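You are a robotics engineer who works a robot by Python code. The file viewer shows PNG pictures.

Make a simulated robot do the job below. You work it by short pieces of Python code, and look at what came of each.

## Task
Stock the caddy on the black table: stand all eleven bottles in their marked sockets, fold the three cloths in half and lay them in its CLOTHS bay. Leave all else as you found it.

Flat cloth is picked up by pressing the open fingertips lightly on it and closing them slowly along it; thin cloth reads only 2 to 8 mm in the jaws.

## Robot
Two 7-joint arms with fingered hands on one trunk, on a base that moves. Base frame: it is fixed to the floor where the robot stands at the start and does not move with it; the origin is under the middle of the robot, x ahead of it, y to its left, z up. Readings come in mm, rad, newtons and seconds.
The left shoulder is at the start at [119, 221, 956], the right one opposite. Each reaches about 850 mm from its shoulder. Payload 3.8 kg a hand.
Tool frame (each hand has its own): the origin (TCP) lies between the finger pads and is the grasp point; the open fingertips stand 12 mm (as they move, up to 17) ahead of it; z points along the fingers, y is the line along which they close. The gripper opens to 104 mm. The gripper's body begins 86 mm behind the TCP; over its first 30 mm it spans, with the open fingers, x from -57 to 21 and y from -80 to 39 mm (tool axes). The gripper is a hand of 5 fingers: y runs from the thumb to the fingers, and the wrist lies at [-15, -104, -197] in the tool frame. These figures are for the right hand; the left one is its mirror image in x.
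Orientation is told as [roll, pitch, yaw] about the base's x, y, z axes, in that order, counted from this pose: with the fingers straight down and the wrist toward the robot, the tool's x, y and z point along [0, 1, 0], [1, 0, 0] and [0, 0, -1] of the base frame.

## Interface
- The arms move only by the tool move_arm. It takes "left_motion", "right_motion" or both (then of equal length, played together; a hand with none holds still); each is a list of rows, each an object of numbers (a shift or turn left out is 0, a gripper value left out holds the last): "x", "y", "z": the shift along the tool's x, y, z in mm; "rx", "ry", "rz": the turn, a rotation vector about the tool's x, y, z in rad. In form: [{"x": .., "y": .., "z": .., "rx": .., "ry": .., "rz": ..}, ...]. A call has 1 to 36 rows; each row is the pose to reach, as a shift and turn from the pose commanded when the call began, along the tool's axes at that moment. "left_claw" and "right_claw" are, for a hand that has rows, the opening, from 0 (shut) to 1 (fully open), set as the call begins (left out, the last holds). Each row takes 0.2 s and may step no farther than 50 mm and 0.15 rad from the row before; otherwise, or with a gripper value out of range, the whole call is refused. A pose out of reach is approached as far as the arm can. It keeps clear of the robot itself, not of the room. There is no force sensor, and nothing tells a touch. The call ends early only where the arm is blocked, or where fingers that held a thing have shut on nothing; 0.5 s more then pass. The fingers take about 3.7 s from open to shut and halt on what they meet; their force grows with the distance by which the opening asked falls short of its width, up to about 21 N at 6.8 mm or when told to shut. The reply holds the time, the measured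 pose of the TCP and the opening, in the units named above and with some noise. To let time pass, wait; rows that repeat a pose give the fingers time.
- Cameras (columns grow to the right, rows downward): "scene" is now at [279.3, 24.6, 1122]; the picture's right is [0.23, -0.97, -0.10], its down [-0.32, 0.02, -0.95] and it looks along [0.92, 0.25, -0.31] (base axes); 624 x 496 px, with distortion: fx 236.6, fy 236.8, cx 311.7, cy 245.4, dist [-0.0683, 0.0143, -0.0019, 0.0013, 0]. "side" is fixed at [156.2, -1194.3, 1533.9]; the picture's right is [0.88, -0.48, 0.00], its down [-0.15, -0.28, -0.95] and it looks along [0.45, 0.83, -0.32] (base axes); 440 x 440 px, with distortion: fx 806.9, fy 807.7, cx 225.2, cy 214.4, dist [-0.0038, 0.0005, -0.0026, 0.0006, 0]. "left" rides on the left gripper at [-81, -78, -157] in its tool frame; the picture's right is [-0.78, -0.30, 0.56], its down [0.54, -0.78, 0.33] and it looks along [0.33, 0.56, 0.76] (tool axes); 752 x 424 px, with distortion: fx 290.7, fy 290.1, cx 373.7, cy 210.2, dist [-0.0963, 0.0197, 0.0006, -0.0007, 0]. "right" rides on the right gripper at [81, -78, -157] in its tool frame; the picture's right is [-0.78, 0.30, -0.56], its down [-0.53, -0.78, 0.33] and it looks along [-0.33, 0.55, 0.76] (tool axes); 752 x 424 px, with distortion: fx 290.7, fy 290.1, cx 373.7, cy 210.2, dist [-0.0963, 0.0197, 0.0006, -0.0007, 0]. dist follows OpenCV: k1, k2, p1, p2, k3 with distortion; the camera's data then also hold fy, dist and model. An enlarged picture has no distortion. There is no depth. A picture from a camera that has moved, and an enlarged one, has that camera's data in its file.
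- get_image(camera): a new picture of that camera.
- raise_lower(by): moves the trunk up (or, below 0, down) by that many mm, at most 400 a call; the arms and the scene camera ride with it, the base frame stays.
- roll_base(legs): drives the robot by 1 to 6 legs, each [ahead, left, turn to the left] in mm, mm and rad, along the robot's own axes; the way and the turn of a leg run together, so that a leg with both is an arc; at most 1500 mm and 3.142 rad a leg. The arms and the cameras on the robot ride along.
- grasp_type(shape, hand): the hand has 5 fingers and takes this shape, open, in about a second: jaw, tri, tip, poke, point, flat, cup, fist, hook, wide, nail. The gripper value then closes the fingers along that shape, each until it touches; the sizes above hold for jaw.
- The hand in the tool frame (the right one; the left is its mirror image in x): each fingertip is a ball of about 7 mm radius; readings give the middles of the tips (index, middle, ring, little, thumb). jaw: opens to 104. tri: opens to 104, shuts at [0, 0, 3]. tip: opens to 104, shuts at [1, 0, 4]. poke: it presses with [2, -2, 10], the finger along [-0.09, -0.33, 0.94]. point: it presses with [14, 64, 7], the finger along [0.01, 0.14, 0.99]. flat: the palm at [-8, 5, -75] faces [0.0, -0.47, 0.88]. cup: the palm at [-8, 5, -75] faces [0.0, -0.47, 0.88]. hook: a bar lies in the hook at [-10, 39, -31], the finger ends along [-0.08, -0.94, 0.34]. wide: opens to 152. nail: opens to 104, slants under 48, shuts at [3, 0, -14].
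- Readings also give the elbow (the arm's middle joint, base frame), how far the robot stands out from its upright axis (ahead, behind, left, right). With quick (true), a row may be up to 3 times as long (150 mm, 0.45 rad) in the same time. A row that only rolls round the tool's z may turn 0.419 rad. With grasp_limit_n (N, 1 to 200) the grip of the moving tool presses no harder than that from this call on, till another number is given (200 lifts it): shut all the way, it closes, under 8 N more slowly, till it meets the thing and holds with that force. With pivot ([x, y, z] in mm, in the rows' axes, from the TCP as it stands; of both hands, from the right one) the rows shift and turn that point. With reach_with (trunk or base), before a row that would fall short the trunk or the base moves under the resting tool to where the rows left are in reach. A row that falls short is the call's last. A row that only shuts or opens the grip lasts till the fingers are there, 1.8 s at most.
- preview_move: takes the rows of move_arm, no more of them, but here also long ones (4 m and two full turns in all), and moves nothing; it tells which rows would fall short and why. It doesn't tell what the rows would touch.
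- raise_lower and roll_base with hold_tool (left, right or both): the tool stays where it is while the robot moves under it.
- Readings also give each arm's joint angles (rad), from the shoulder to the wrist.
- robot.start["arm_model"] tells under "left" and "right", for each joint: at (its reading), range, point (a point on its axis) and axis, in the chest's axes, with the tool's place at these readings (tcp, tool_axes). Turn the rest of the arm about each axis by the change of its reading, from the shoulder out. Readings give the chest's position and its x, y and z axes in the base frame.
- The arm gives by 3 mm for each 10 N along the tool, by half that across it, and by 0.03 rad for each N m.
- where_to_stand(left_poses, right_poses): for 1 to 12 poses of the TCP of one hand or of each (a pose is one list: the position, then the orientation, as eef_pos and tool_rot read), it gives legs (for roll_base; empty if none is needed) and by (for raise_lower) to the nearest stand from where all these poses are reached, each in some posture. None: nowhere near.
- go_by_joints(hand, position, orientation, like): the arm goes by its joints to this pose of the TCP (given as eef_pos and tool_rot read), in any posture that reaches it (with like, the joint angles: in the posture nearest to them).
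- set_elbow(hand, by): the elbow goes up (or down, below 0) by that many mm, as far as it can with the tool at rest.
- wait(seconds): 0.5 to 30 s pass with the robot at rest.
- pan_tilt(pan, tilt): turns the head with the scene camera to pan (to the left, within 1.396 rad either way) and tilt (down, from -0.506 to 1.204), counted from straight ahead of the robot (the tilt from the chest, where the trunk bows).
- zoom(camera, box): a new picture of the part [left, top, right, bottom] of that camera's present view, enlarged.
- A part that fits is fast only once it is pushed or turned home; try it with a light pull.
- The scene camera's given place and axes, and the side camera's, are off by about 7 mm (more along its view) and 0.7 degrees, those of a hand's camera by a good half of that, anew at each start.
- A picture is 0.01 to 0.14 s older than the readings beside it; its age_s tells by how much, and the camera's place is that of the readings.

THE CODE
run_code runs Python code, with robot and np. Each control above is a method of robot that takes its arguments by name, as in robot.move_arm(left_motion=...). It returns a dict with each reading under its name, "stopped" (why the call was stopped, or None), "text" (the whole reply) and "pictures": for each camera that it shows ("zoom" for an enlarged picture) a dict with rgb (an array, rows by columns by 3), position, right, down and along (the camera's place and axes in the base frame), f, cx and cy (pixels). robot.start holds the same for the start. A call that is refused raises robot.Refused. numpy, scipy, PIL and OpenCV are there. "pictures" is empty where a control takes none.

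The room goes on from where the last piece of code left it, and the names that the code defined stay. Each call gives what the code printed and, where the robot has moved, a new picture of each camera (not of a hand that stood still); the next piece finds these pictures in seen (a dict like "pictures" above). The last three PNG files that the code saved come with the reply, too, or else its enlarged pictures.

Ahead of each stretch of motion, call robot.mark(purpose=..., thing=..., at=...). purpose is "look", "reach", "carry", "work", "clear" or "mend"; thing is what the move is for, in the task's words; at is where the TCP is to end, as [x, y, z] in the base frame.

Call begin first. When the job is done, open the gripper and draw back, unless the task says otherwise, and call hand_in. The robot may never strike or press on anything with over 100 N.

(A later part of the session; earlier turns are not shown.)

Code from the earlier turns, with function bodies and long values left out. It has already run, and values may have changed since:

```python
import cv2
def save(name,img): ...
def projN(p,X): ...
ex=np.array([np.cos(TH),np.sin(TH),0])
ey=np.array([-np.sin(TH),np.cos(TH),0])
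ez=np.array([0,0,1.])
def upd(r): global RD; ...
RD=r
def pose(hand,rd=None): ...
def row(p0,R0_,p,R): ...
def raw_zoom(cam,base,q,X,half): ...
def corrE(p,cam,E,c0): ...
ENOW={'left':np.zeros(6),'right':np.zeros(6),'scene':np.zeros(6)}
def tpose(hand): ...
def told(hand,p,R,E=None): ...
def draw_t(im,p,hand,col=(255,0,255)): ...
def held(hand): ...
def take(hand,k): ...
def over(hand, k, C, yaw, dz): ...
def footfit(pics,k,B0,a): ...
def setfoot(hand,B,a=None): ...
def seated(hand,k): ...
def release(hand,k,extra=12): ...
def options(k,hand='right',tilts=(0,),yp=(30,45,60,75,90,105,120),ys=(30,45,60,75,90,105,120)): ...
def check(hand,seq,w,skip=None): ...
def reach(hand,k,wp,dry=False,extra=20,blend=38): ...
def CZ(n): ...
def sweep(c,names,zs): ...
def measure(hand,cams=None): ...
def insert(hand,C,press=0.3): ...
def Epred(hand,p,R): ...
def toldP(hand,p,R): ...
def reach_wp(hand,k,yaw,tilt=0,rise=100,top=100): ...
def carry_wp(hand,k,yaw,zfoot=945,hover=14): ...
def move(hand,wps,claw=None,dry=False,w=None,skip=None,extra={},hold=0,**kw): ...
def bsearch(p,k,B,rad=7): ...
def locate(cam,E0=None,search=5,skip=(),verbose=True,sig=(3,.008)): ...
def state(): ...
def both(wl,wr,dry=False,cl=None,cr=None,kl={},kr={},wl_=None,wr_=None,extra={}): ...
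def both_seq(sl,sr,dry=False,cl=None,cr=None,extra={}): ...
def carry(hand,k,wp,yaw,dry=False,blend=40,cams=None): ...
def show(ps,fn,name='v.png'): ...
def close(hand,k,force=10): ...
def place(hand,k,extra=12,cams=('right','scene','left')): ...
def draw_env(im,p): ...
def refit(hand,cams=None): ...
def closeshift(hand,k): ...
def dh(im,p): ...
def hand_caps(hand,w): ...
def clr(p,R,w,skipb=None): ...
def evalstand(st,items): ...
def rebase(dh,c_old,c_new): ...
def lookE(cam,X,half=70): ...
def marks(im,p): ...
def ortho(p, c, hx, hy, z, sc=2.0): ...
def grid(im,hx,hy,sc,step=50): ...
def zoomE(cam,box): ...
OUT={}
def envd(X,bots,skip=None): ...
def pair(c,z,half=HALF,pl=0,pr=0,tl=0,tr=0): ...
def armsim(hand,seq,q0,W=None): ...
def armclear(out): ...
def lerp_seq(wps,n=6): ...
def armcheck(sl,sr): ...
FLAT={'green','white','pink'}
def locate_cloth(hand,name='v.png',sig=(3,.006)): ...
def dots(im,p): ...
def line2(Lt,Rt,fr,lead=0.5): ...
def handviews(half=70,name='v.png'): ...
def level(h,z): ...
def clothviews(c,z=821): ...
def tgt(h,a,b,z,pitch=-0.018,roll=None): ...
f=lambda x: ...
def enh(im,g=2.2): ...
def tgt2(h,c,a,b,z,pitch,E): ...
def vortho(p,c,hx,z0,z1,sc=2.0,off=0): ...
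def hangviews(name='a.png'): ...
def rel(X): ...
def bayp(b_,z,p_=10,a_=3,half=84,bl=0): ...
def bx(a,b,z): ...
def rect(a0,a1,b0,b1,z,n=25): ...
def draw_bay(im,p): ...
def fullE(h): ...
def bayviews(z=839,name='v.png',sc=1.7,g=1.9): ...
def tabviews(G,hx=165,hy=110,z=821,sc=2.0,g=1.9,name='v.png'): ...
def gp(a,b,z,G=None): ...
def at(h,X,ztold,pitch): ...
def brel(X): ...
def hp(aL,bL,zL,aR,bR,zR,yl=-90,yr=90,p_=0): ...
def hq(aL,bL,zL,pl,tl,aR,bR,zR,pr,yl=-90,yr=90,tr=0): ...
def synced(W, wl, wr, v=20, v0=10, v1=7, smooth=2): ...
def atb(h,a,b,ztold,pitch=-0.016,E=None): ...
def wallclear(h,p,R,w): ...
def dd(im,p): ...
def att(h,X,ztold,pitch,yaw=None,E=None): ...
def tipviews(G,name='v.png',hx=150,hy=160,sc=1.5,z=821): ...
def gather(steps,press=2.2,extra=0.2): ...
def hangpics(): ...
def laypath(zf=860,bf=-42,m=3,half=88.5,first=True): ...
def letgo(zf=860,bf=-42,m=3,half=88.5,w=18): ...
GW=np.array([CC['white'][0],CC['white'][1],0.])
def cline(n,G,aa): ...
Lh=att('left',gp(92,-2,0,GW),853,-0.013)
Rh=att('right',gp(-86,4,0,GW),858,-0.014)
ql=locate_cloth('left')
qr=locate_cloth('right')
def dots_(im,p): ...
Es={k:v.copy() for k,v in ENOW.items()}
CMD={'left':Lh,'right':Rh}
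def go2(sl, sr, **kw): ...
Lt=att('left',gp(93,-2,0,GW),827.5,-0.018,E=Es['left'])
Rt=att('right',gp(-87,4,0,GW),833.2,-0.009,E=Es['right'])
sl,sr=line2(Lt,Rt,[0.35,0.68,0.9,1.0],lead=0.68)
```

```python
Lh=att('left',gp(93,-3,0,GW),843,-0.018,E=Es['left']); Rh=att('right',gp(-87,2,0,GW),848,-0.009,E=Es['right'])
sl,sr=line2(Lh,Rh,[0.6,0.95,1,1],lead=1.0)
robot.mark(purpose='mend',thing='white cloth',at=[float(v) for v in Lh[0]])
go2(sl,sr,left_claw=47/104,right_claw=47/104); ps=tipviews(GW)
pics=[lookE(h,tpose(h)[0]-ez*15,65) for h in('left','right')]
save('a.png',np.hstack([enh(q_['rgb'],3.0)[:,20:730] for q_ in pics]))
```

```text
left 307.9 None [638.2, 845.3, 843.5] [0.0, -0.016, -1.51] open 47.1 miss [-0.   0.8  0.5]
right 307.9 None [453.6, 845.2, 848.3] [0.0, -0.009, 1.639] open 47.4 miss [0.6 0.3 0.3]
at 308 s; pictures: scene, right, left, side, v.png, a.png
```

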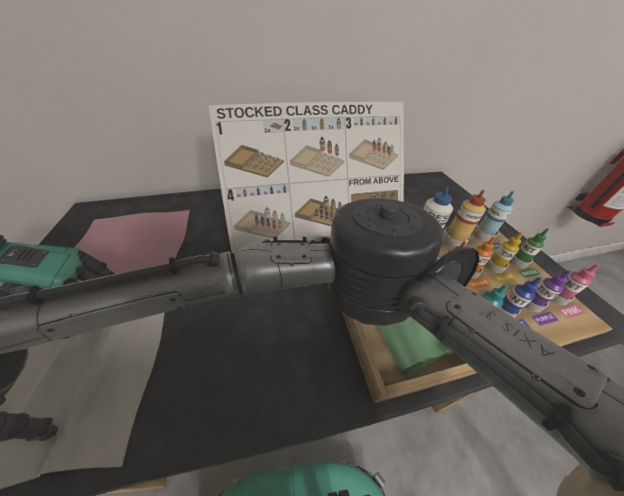

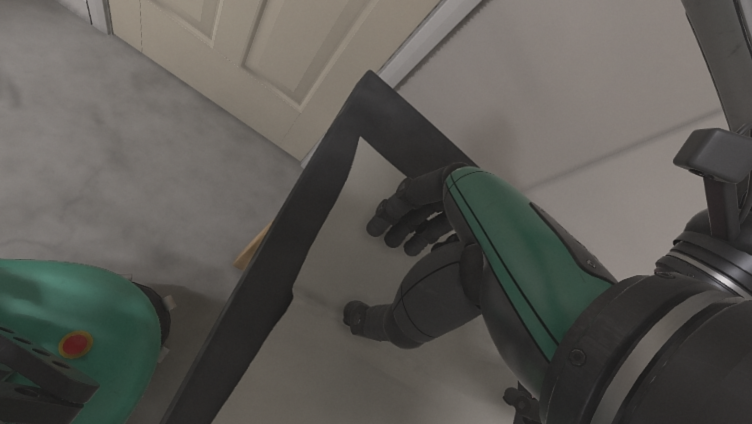

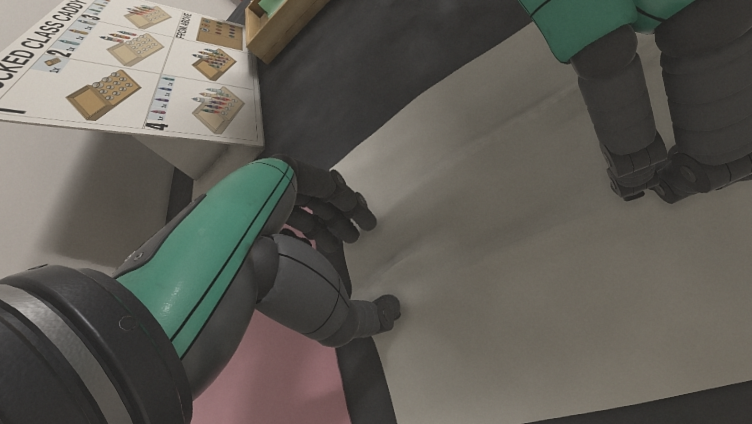

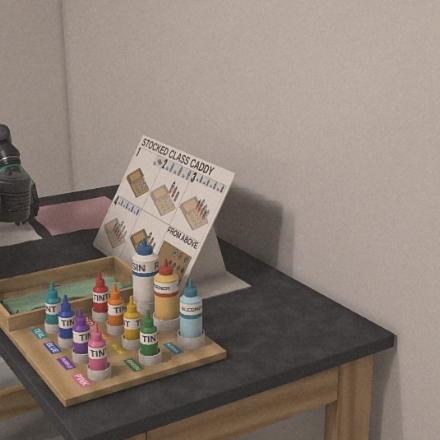

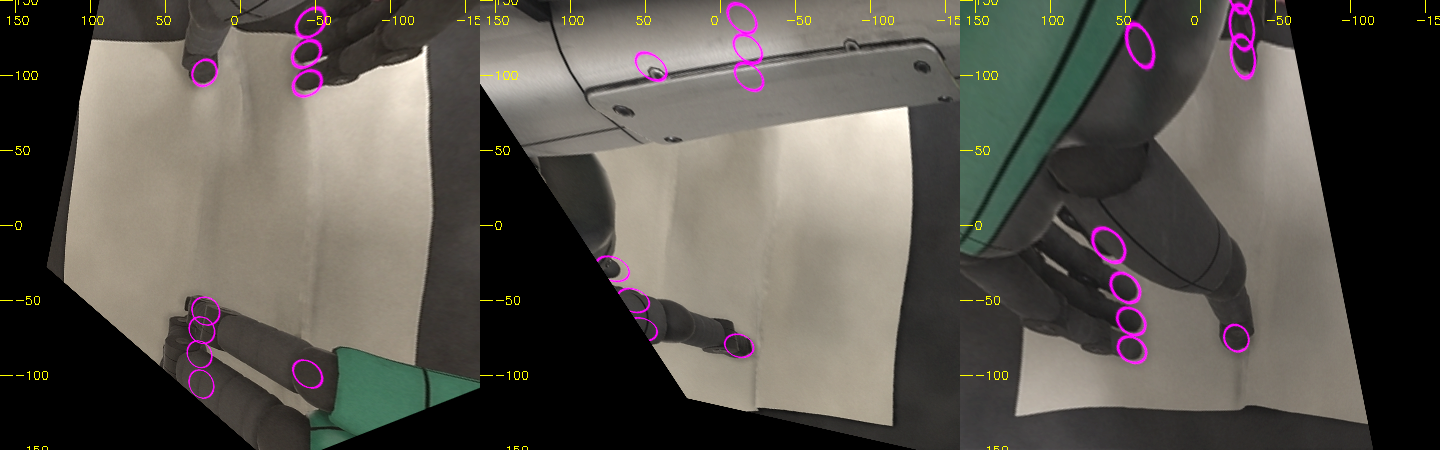

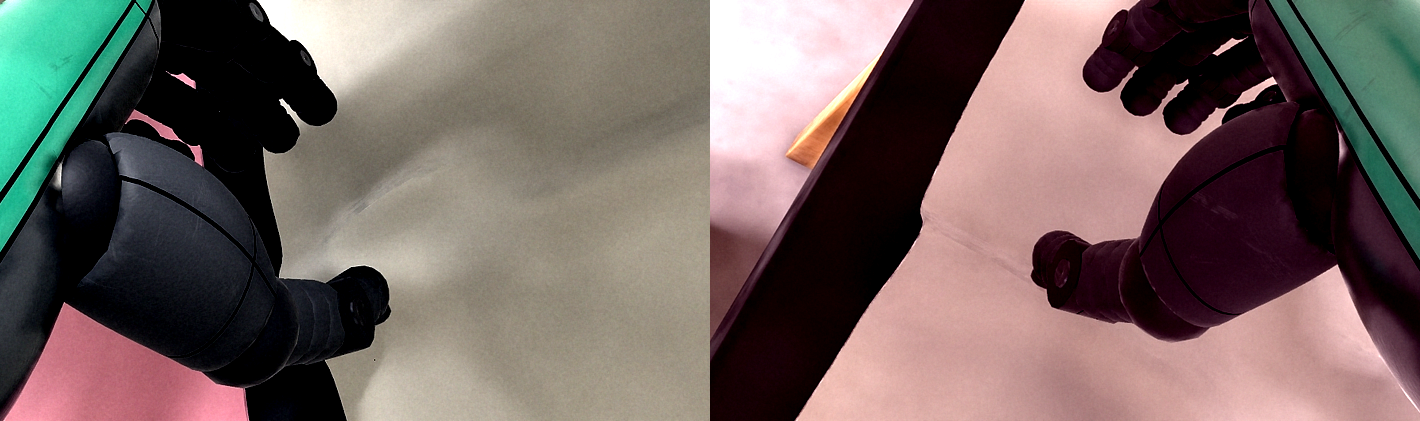

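```python
Lt=att('left',gp(93,-7,0,GW),829.0,-0.018,E=Es['left']); Rt=att('right',gp(-87,0.5,0,GW),834.2,-0.012,E=Es['right'])
sl,sr=line2(Lt,Rt,[0.5,0.87,1.0],lead=0.6)
robot.mark(purpose='work',thing='white cloth',at=[float(v) for v in Lt[0]])
go2(sl,sr)
if all(0.5<pose(h)[0][2]-CMD[h][0][2]<2.0 for h in('left','right')):
    dz=[0,0,0.2,0.4,0.6,0.7]
    go2([(Lt[0]-ez*z,Lt[1]) for z in dz],[(Rt[0]-ez*z,Rt[1]) for z in dz],left_claw=17/104,right_claw=17/104); print(RD['left_fingertips'],RD['right_fingertips'])
pics=[lookE(h,tpose(h)[0]-ez*5,48) for h in('left','right')]
save('a.png',np.hstack([enh(q_['rgb'],2.2)[:,20:730] for q_ in pics])); ps=tipviews(GW)
```

```text
left 308.9 None [638.1, 840.6, 829.8] [0.0, -0.016, -1.51] open 47.4 miss [-0.4  0.1  0.8]
right 308.9 None [453.4, 843.6, 835.9] [0.0, -0.012, 1.639] open 47.1 miss [0.3 0.2 1.7]
left 311.4 None [638.1, 840.8, 829.6] [0.002, -0.017, -1.51] open 9.0 miss [-0.4  0.3  1.3]
right 311.4 None [453.3, 844.0, 835.9] [0.0, -0.01, 1.639] open 9.3 miss [0.2 0.6 2.4]
[[-6.4, 10.3, 3.9], [11.2, 10.8, 3.3], [28.3, 5.4, 0.0], [43.2, 8.4, -11.7], [-0.7, -11.6, 3.4]] [[6.2, 11.0, 3.5], [-11.5, 10.4, 3.2], [-27.4, 6.4, 0.4], [-43.5, 8.7, -12.1], [-0.5, -7.9, 1.7]]
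at 311 s; pictures: scene, right, left, side, a.png, v.png
```

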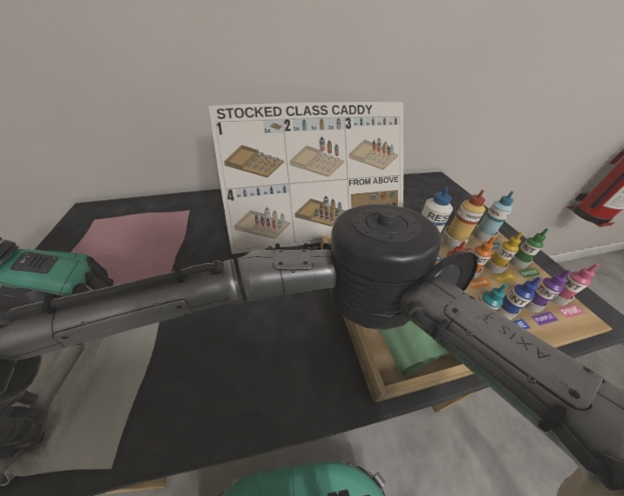

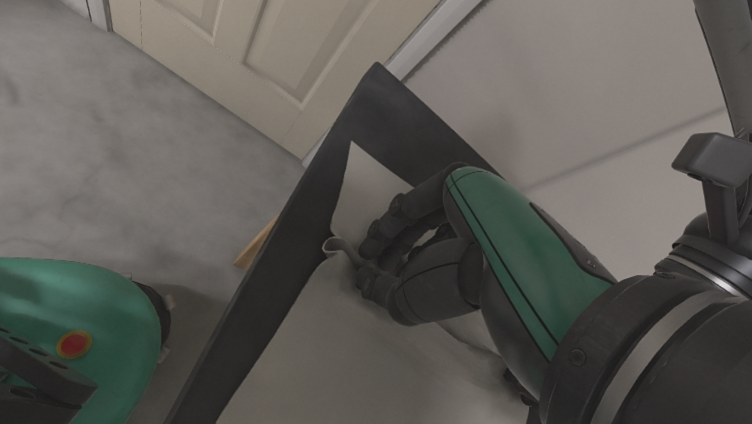

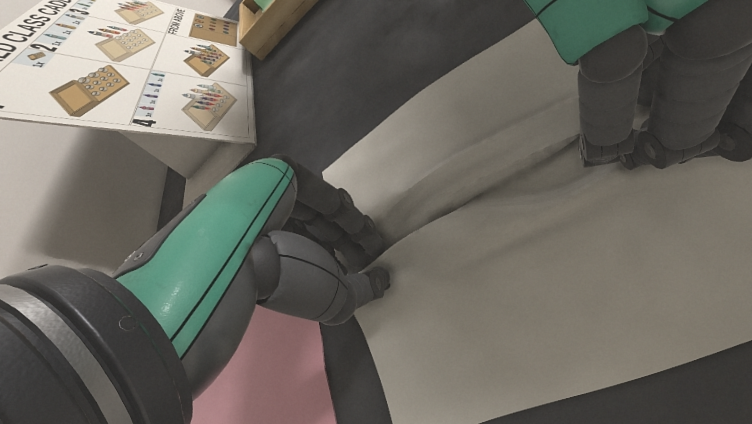

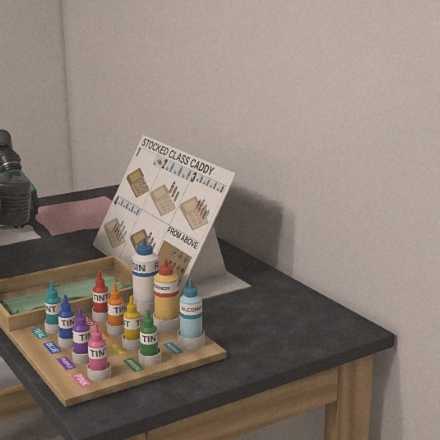

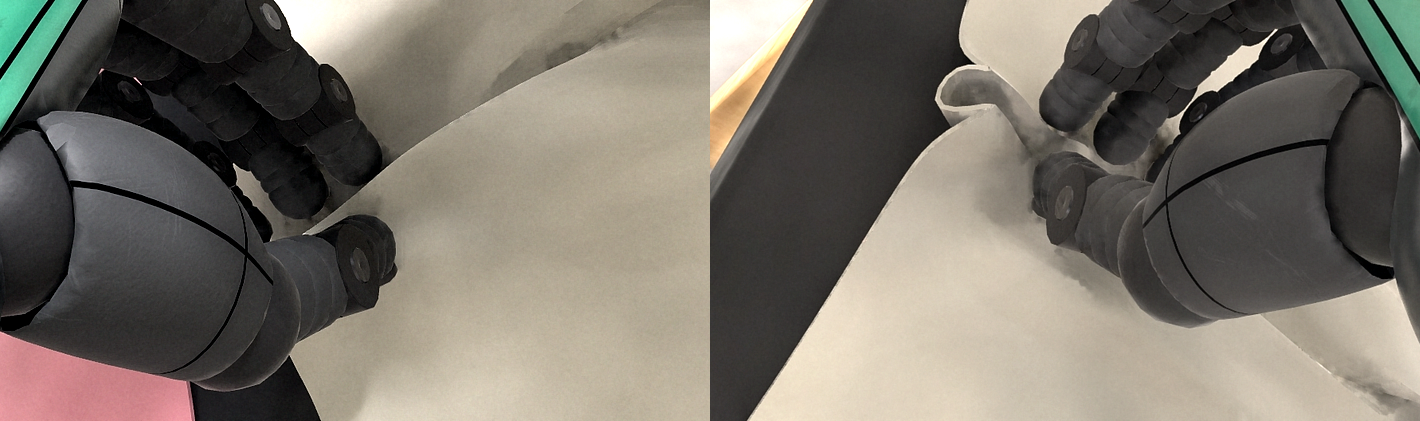

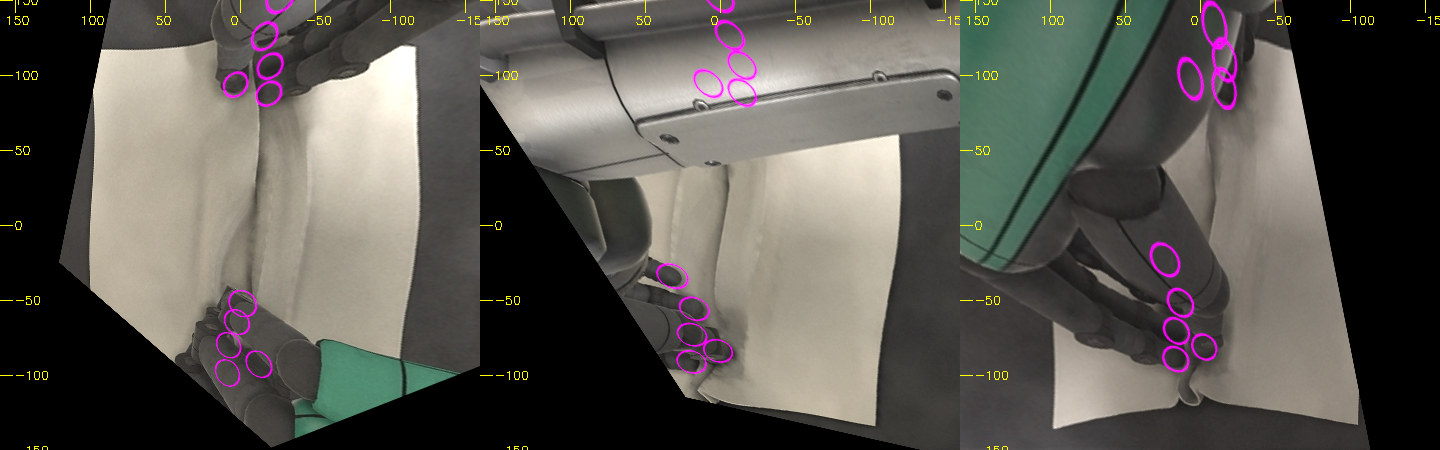

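```python
X=tpose('right')[0].copy(); X[2]=828
a=lookE('scene',X-ex*5,30); b=lookE('right',X-ex*5,26); X2=tpose('left')[0].copy(); X2[2]=828; d=lookE('left',X2,26); d2=lookE('right',X2-ex*30,60)
save('a.png',np.hstack([cv2.resize(enh(a['rgb'],2.4),(624,496)),cv2.resize(enh(b['rgb'],2.0),(880,496))]))
save('b.png',np.hstack([enh(d['rgb'],2.0)[:421],cv2.resize(enh(d2['rgb'],2.2),(752,421))]))
```

```text
at 311 s; pictures: a.png, b.png
```

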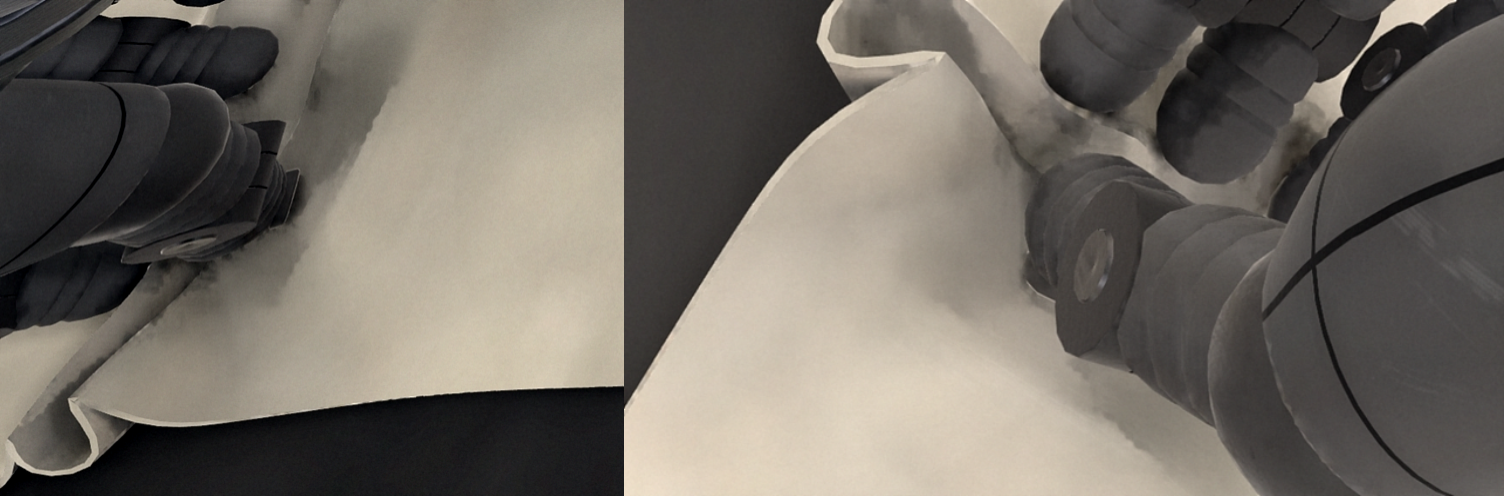

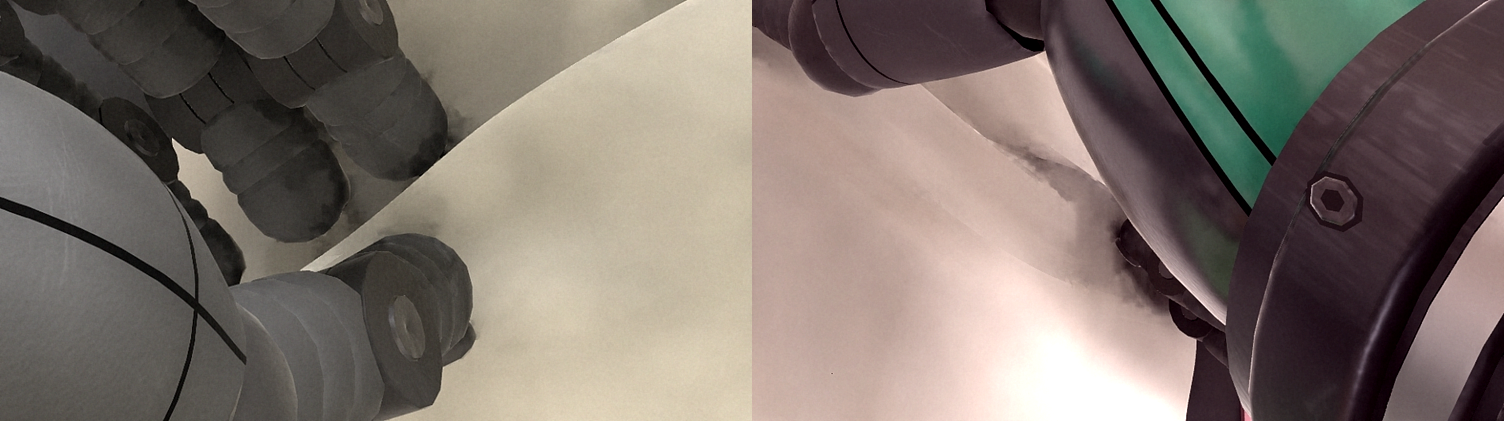

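```python
Lh=att('left',gp(93,-9,0,GW),853,-0.018,E=Es['left']); Rh=att('right',gp(-87,1,0,GW),860,-0.012,E=Es['right'])
sl,sr=line2(Lh,Rh,[0.45,0.85,1,1],lead=1.0)
robot.mark(purpose='mend',thing='white cloth',at=[float(v) for v in Lh[0]])
go2(sl,sr,left_claw=31/104,right_claw=33/104); ps=tipviews(GW)
X=tpose('right')[0].copy(); X[2]=828
a=lookE('scene',X-ex*5,45); b=lookE('right',X-ex*5,40); X2=tpose('left')[0].copy(); X2[2]=828; d=lookE('left',X2-ex*10,45); d2=lookE('left',X+ex*70,70)
save('a.png',np.hstack([cv2.resize(enh(a['rgb'],2.4),(624,496)),cv2.resize(enh(b['rgb'],2.0),(880,496))]))
save('b.png',np.hstack([enh(d['rgb'],2.0)[:421],cv2.resize(enh(d2['rgb'],2.2),(752,421))]))
```

```text
left 312.7 None [638.5, 838.9, 852.9] [0.0, -0.016, -1.51] open 29.1 miss [-0.1  0.4 -0.1]
right 312.7 None [453.0, 844.0, 860.5] [0.0, -0.009, 1.639] open 30.7 miss [-0.1  0.1  0.5]
at 313 s; pictures: scene, right, left, side, v.png, a.png, b.png
```

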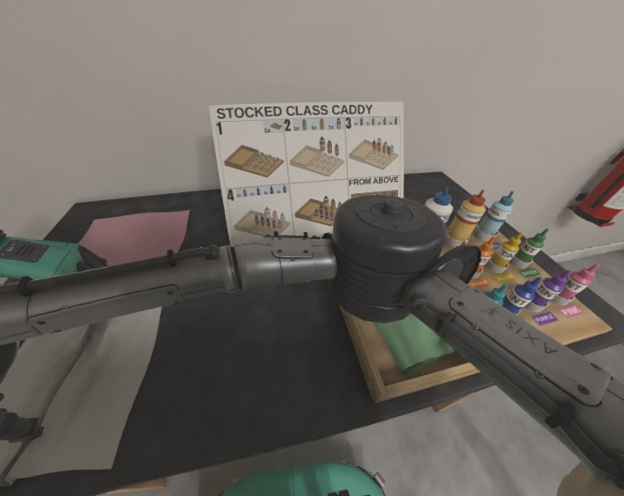

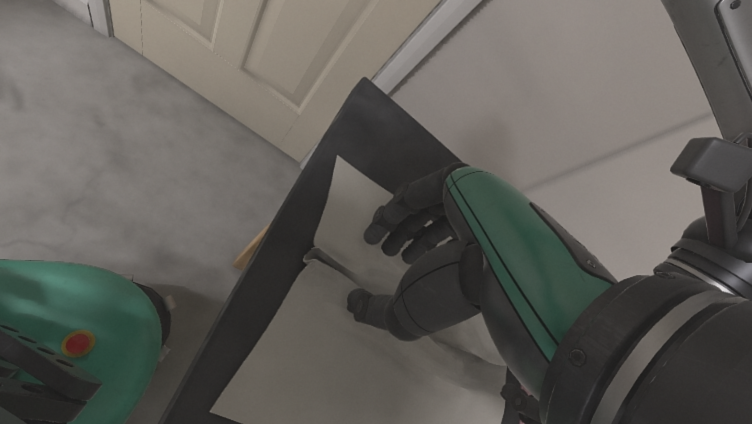

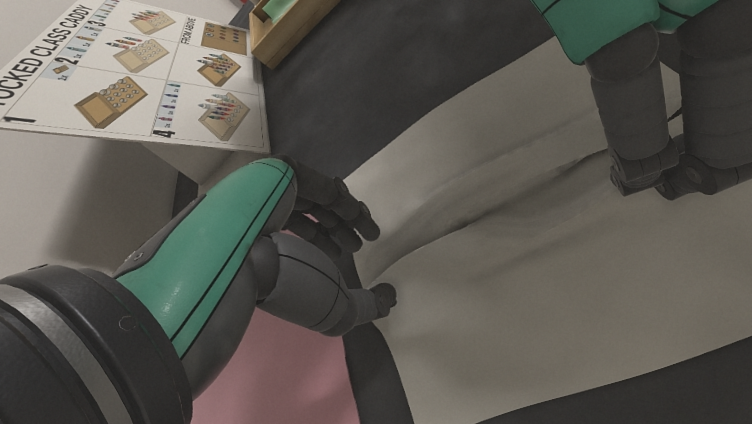

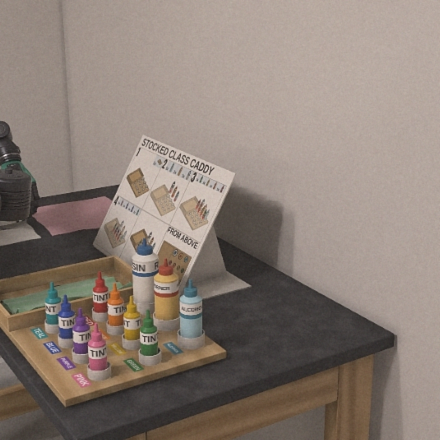

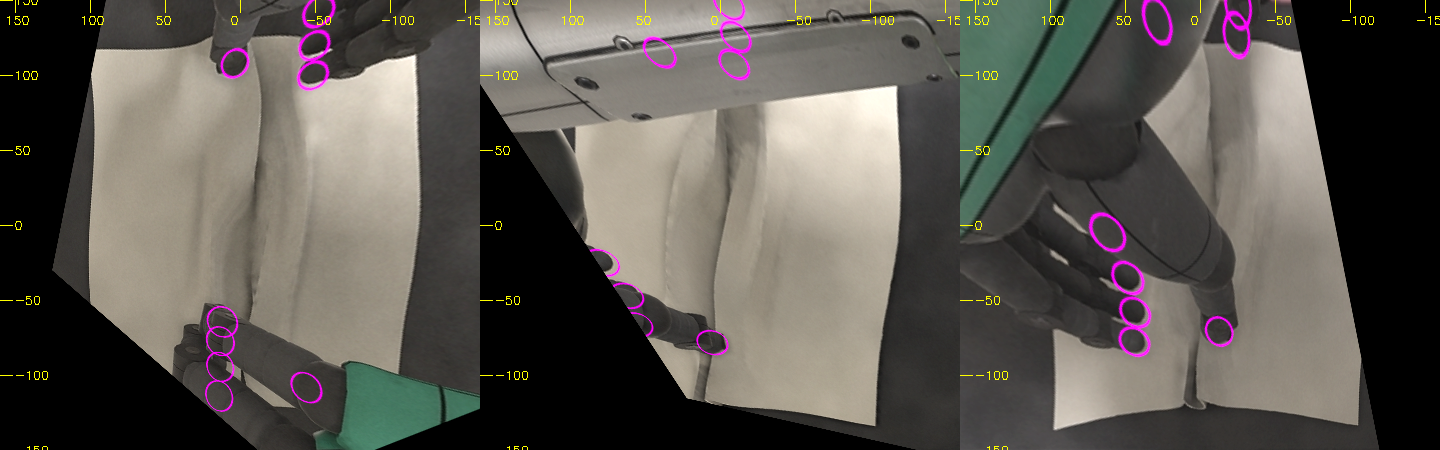

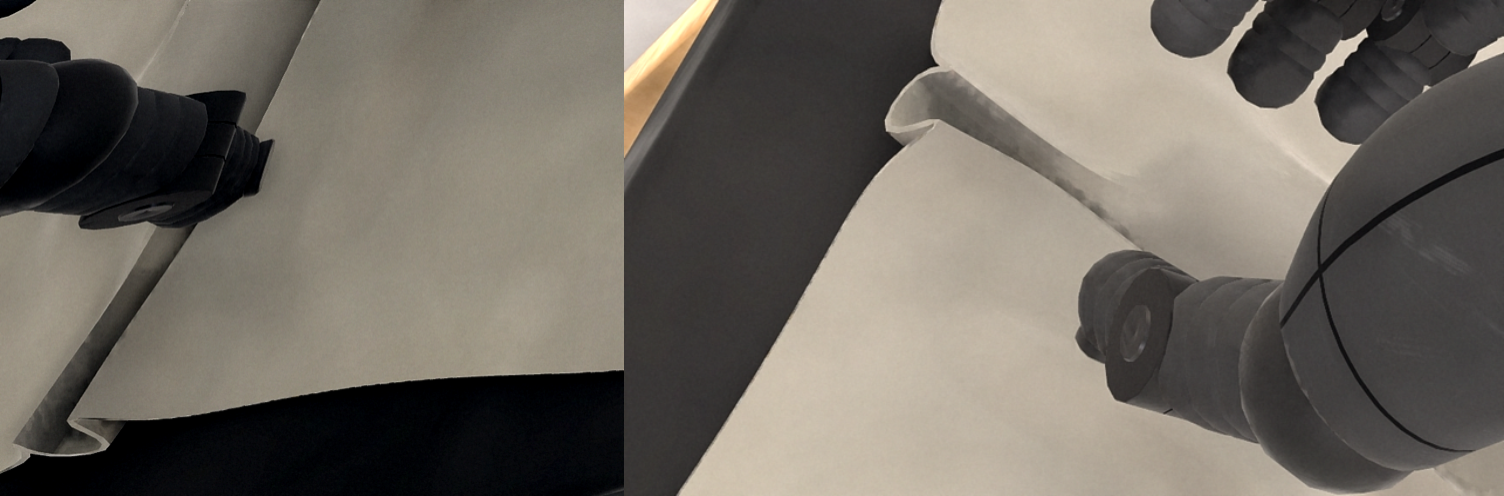

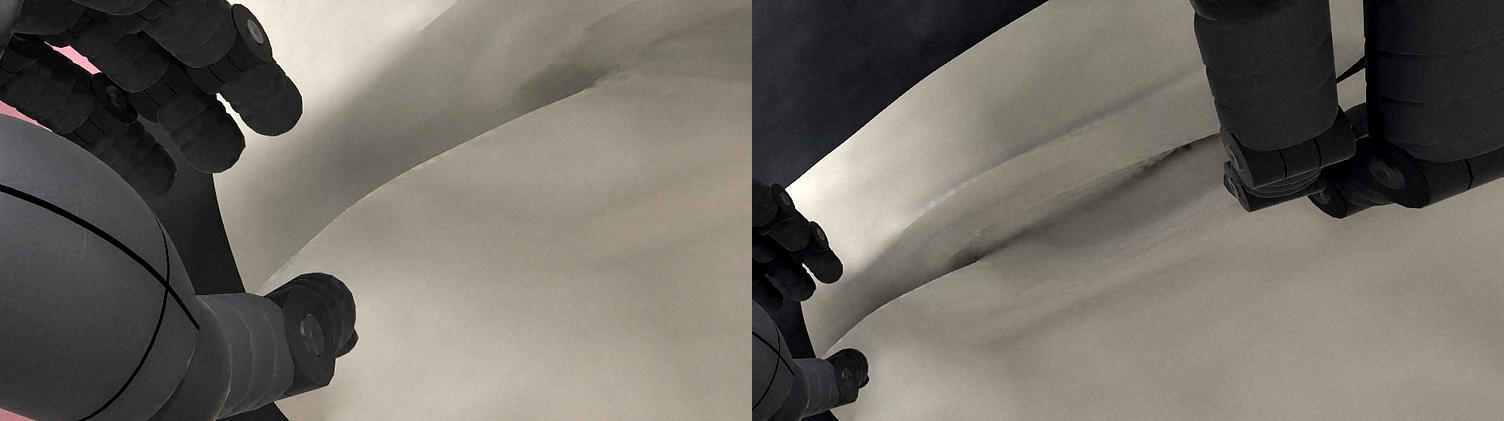

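```python
Lt=att('left',gp(100,-9,0,GW),828.7,-0.018,E=Es['left']); Rt=att('right',gp(-89,-1,0,GW),834.5,-0.012,E=Es['right'])
sl,sr=line2(Lt,Rt,[0.35,0.68,0.9,1.0],lead=0.68)
robot.mark(purpose='work',thing='white cloth',at=[float(v) for v in Lt[0]])
go2(sl,sr,left_claw=30/104,right_claw=40/104)
def pinchpics():
    pics=[lookE(h,tpose(h)[0]-ez*3,40) for h in('left','right')]
    save('a.png',np.hstack([enh(q_['rgb'],2.0)[:,20:730] for q_ in pics]))
if all(0.4<pose(h)[0][2]-CMD[h][0][2]<2.1 for h in('left','right')):
    dz=[0,0,0.2,0.4,0.5]
    go2([(Lt[0]-ez*z,Lt[1]) for z in dz],[(Rt[0]-ez*z,Rt[1]) for z in dz],left_claw=15/104,right_claw=18/104); print(RD['left_fingertips'],RD['right_fingertips'])
pinchpics(); ps=tipviews(GW)
```

```text
left 313.7 None [645.8, 839.2, 830.6] [0.002, -0.016, -1.51] open 29.4 miss [0.2 0.3 1.9]
right 313.7 None [451.5, 841.3, 836.0] [0.0, -0.011, 1.639] open 39.4 miss [ 0.3 -0.5  1.5]
left 315.8 None [645.9, 839.1, 829.7] [0.002, -0.017, -1.51] open 9.3 miss [0.3 0.2 1.5]
right 315.8 None [451.3, 842.3, 836.1] [0.0, -0.012, 1.639] open 12.1 miss [0.1 0.5 2.1]
[[-5.3, 9.0, 4.9], [10.8, 11.5, 4.0], [28.3, 6.4, 0.7], [43.2, 7.3, -11.4], [-0.1, -11.1, 1.6]] [[6.4, 10.5, 3.7], [-10.6, 11.9, 4.0], [-28.5, 6.9, -0.5], [-42.8, 8.2, -13.2], [0.8, -14.3, 2.7]]
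at 316 s; pictures: scene, right, left, side, a.png, v.png
```

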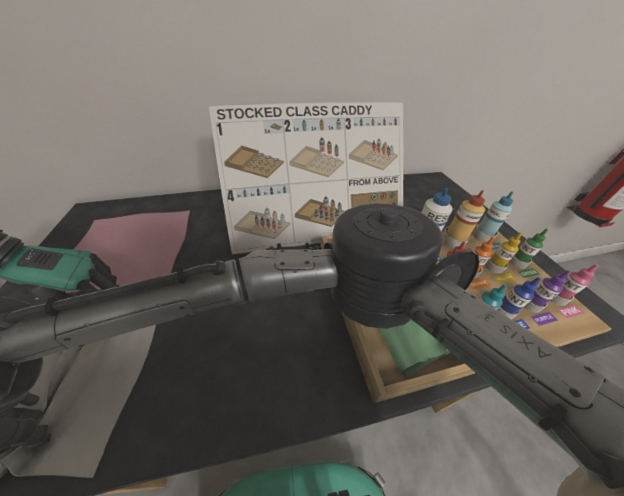

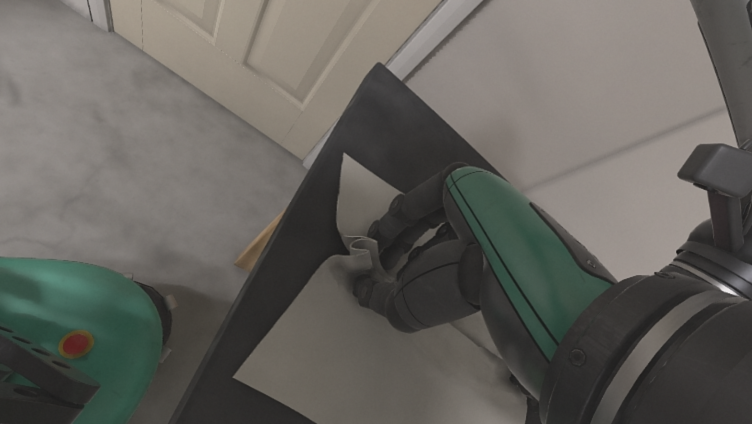

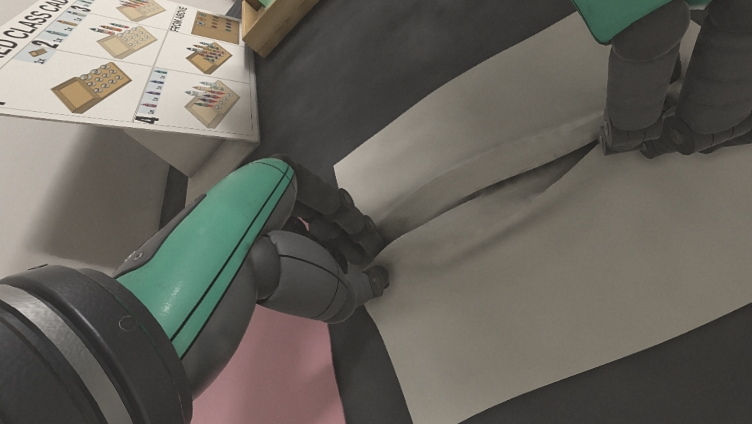

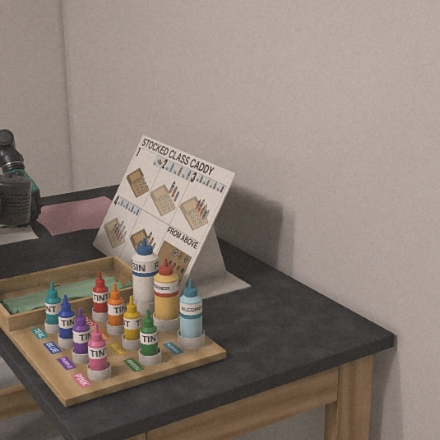

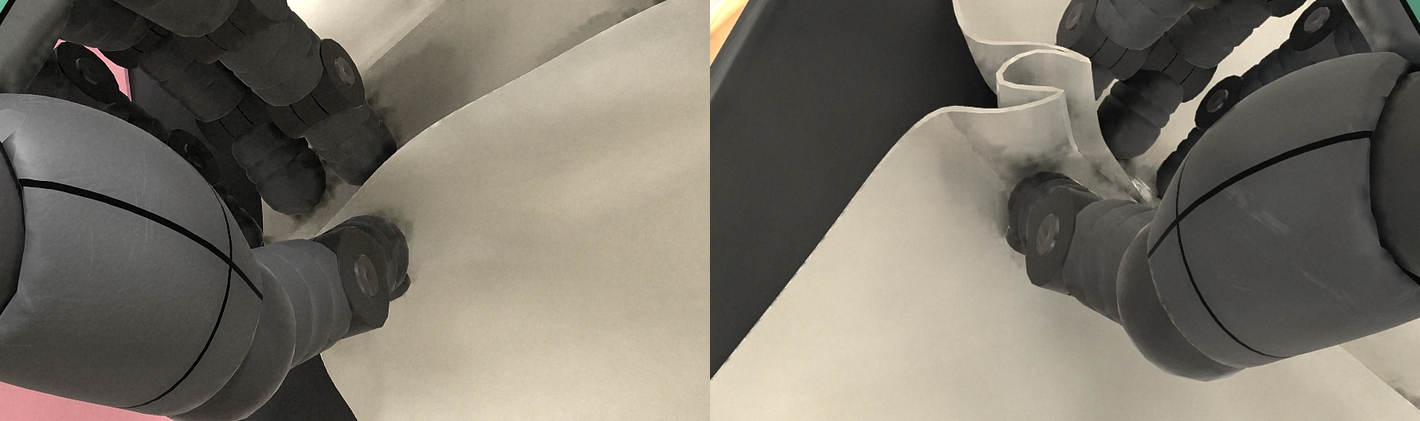

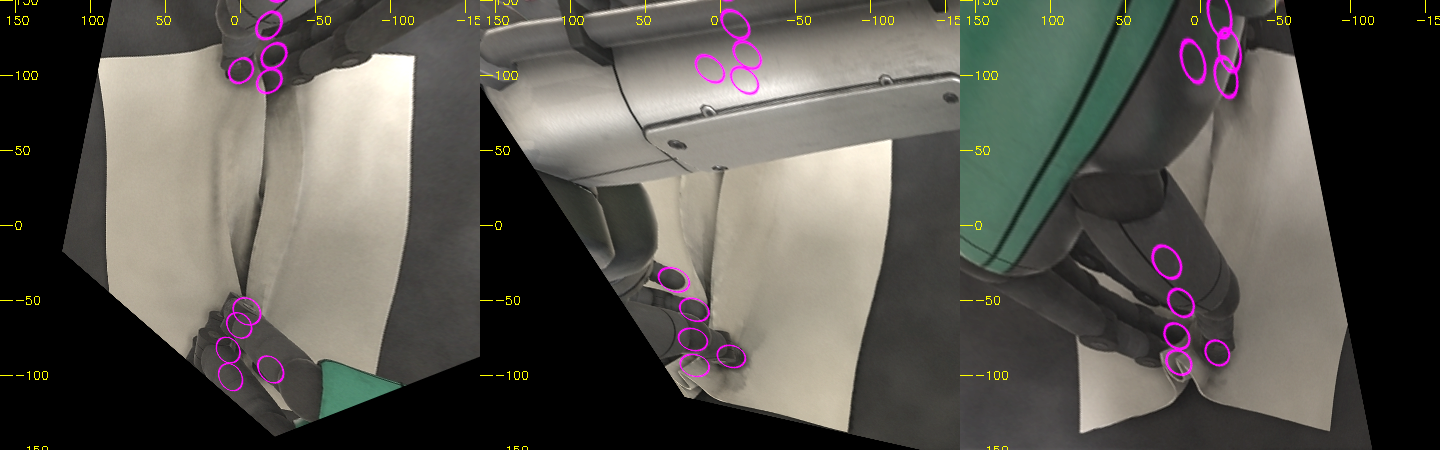

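```python
L0,R0c=CMD['left'],CMD['right']
go2([(L0[0]+ez*0.5,L0[1])]*2,[(R0c[0]+ez*1.0,R0c[1])]*2,left_claw=0.,right_claw=0.); print(RD['left_fingertips'],RD['right_fingertips'])
L0,R0c=CMD['left'],CMD['right']
dz=(3.,8.,16.,25.,30.)
go2([(L0[0]+ez*z,L0[1]) for z in dz],[(R0c[0]+ez*z,R0c[1]) for z in dz]); print(RD['left_fingertips'],RD['right_fingertips'])
pics=[lookE(h,tpose(h)[0]-ez*10,60) for h in('left','right')]
save('a.png',np.hstack([enh(q_['rgb'],2.0)[:,20:730] for q_ in pics])); ps=tipviews(GW)
```

```text
left 317.0 None [645.9, 839.4, 829.9] [0.0, -0.017, -1.51] open 4.7 miss [0.3 0.5 1.2]
right 317.0 None [451.7, 842.5, 836.2] [0.0, -0.01, 1.641] open 5.6 miss [0.5 0.7 1.2]
[[-6.4, 9.0, 4.1], [10.5, 8.4, 3.0], [28.6, 4.6, 0.5], [43.0, 6.3, -11.3], [-0.7, -4.9, 0.6]] [[4.7, 8.6, 3.3], [-10.7, 8.0, 3.0], [-28.2, 4.1, 1.1], [-41.9, 6.3, -12.4], [0.1, -8.0, 1.4]]
left 318.5 None [645.6, 839.4, 858.9] [0.0, -0.016, -1.51] open 3.4 miss [0.  0.5 0.2]
right 318.5 None [451.2, 841.6, 865.7] [0.0, -0.01, 1.639] open 1.6 miss [-0.  -0.2  0.7]
[[-6.4, 9.0, 4.1], [9.6, 7.2, 3.0], [28.6, 3.4, -0.5], [42.8, 4.7, -11.6], [-0.8, -4.6, 1.8]] [[5.4, 7.0, 4.2], [-9.7, 6.4, 3.9], [-27.1, 1.4, -0.1], [-42.1, 3.5, -11.5], [1.2, -8.8, 2.0]]
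at 319 s; pictures: scene, right, left, side, a.png, v.png
```

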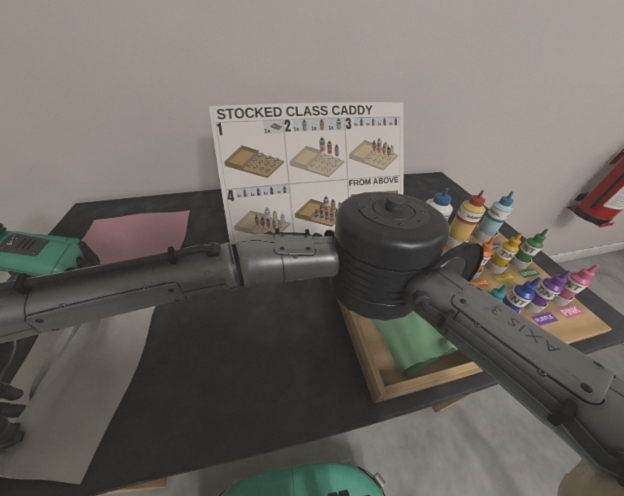

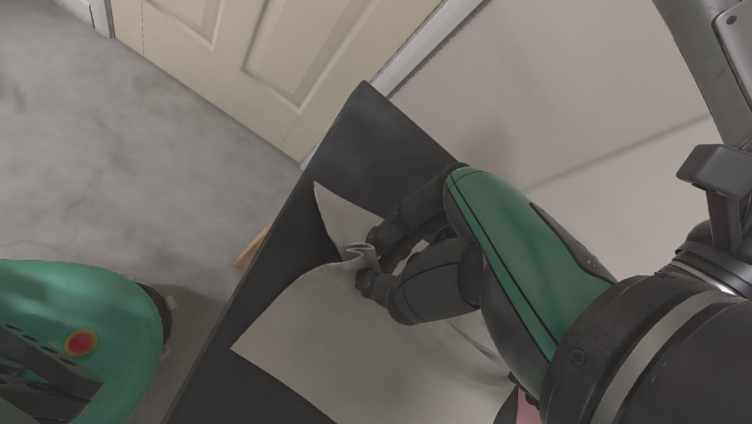

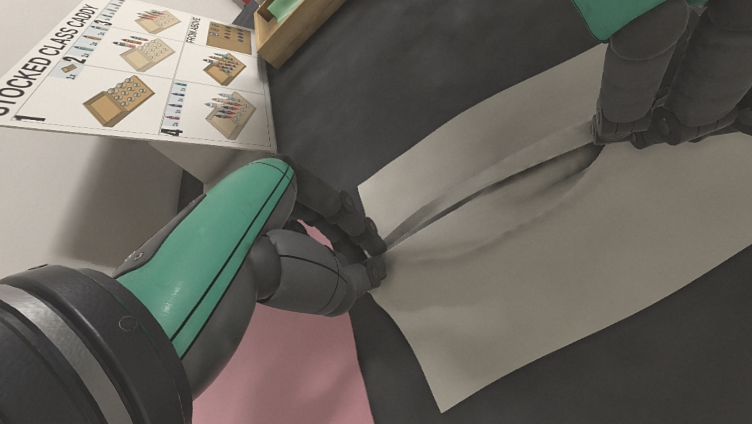

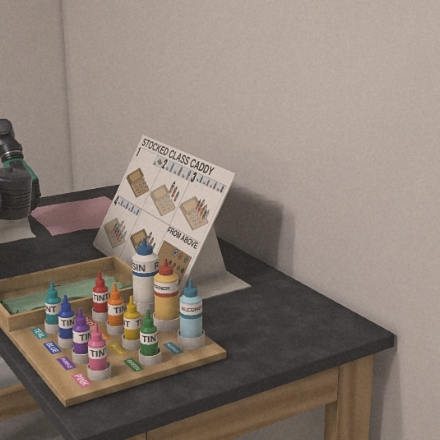

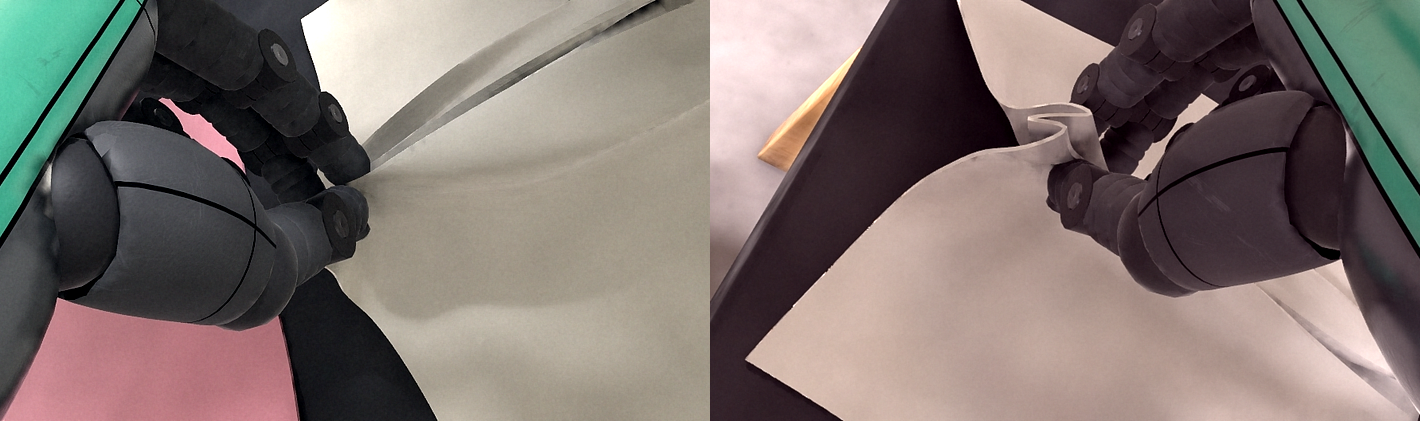

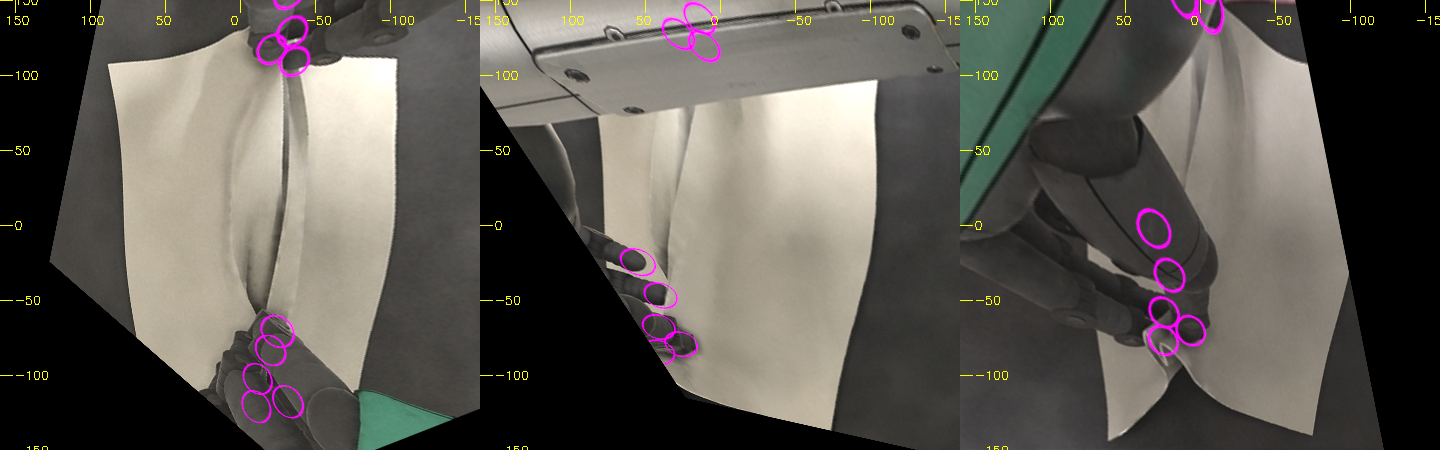

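```python
pL,RL=tpose('left'); pR,RR=tpose('right'); print(brel(pL),brel(pR),np.linalg.norm(pL-pR))
W=[hq(77,520,915,0,0,-112,526,912,0),hq(80,470,972,0,0,-109,472,962,0),hq(88,330,982,0,0,-101,330,965,0),hq(94,200,978,0,0,-95,200,960,0)]
wl=[toldP('left',*w[0]) for w in W]; wr=[toldP('right',*w[1]) for w in W]
sl,sr=synced(W,wl,wr,v=34,v0=10,v1=10)
ok=both_seq(sl,sr,dry=True); armcheck(sl,sr); print(np.linalg.norm(pose('left')[0]-pose('right')[0]),[round(float(np.linalg.norm(a[0]-b[0])),1) for a,b in zip(sl,sr)])
if ok:
    robot.mark(purpose='carry',thing='white cloth',at=[float(v) for v in sl[-1][0]])
    both_seq(sl,sr); d,b,sc_,e=hangpics()
```

```text
[ 77.2 525.2 857.2] [-111.9  532.5  862.2] 189.29965237745964
L hand 31tab 49tab 77tab 108tab 132tab 142tab 146tab 139car 127car 121car 119car 118car 116car 115car
R hand 35tab 51tab 75tab 102tab 123tab 131tab 132tab 133tab 133tab 133tab 132tab 130tab 129tab 123cad
between [68, 70, 73, 76, 79, 81, 83, 84, 84, 85, 85, 86, 86, 86]
every row is in reach
left arm 166tab end elbow [ 517.9  888.7 1090.5] [ 1.78  0.59 -1.31  1.66  1.86 -1.24 -0.43]
right arm 42tea end elbow [ 453.5  101.1 1048.9] [ 1.55  0.87 -1.07  2.37  1.81 -1.25 -0.17]
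194.5313342369296 [194.5, 194.3, 194.0, 193.6, 193.2, 192.9, 192.7, 192.4, 192.2, 191.9, 191.8, 191.7, 191.6, 191.5]
left t 322.3 stop None pos [683.0, 516.5, 979.7] rot [0.002, -0.007, -1.512] open 3.4 q [ 1.8   0.6  -1.31  1.67  1.87 -1.23 -0.43] elbow [517.9, 889.9, 1091.2]
miss [-0.2 -0.   0.3]
right t 322.3 stop None pos [492.8, 511.0, 962.8] rot [0.003, -0.01, 1.646] open 1.9 q [ 1.83  0.93 -1.33  2.37  1.92 -1.1  -0.22] elbow [446.1, 90.8, 1096.0]
miss [ 0.3  0.2 -0.2]
at 323 s; pictures: scene, right, left, side, a.png, b.png
```

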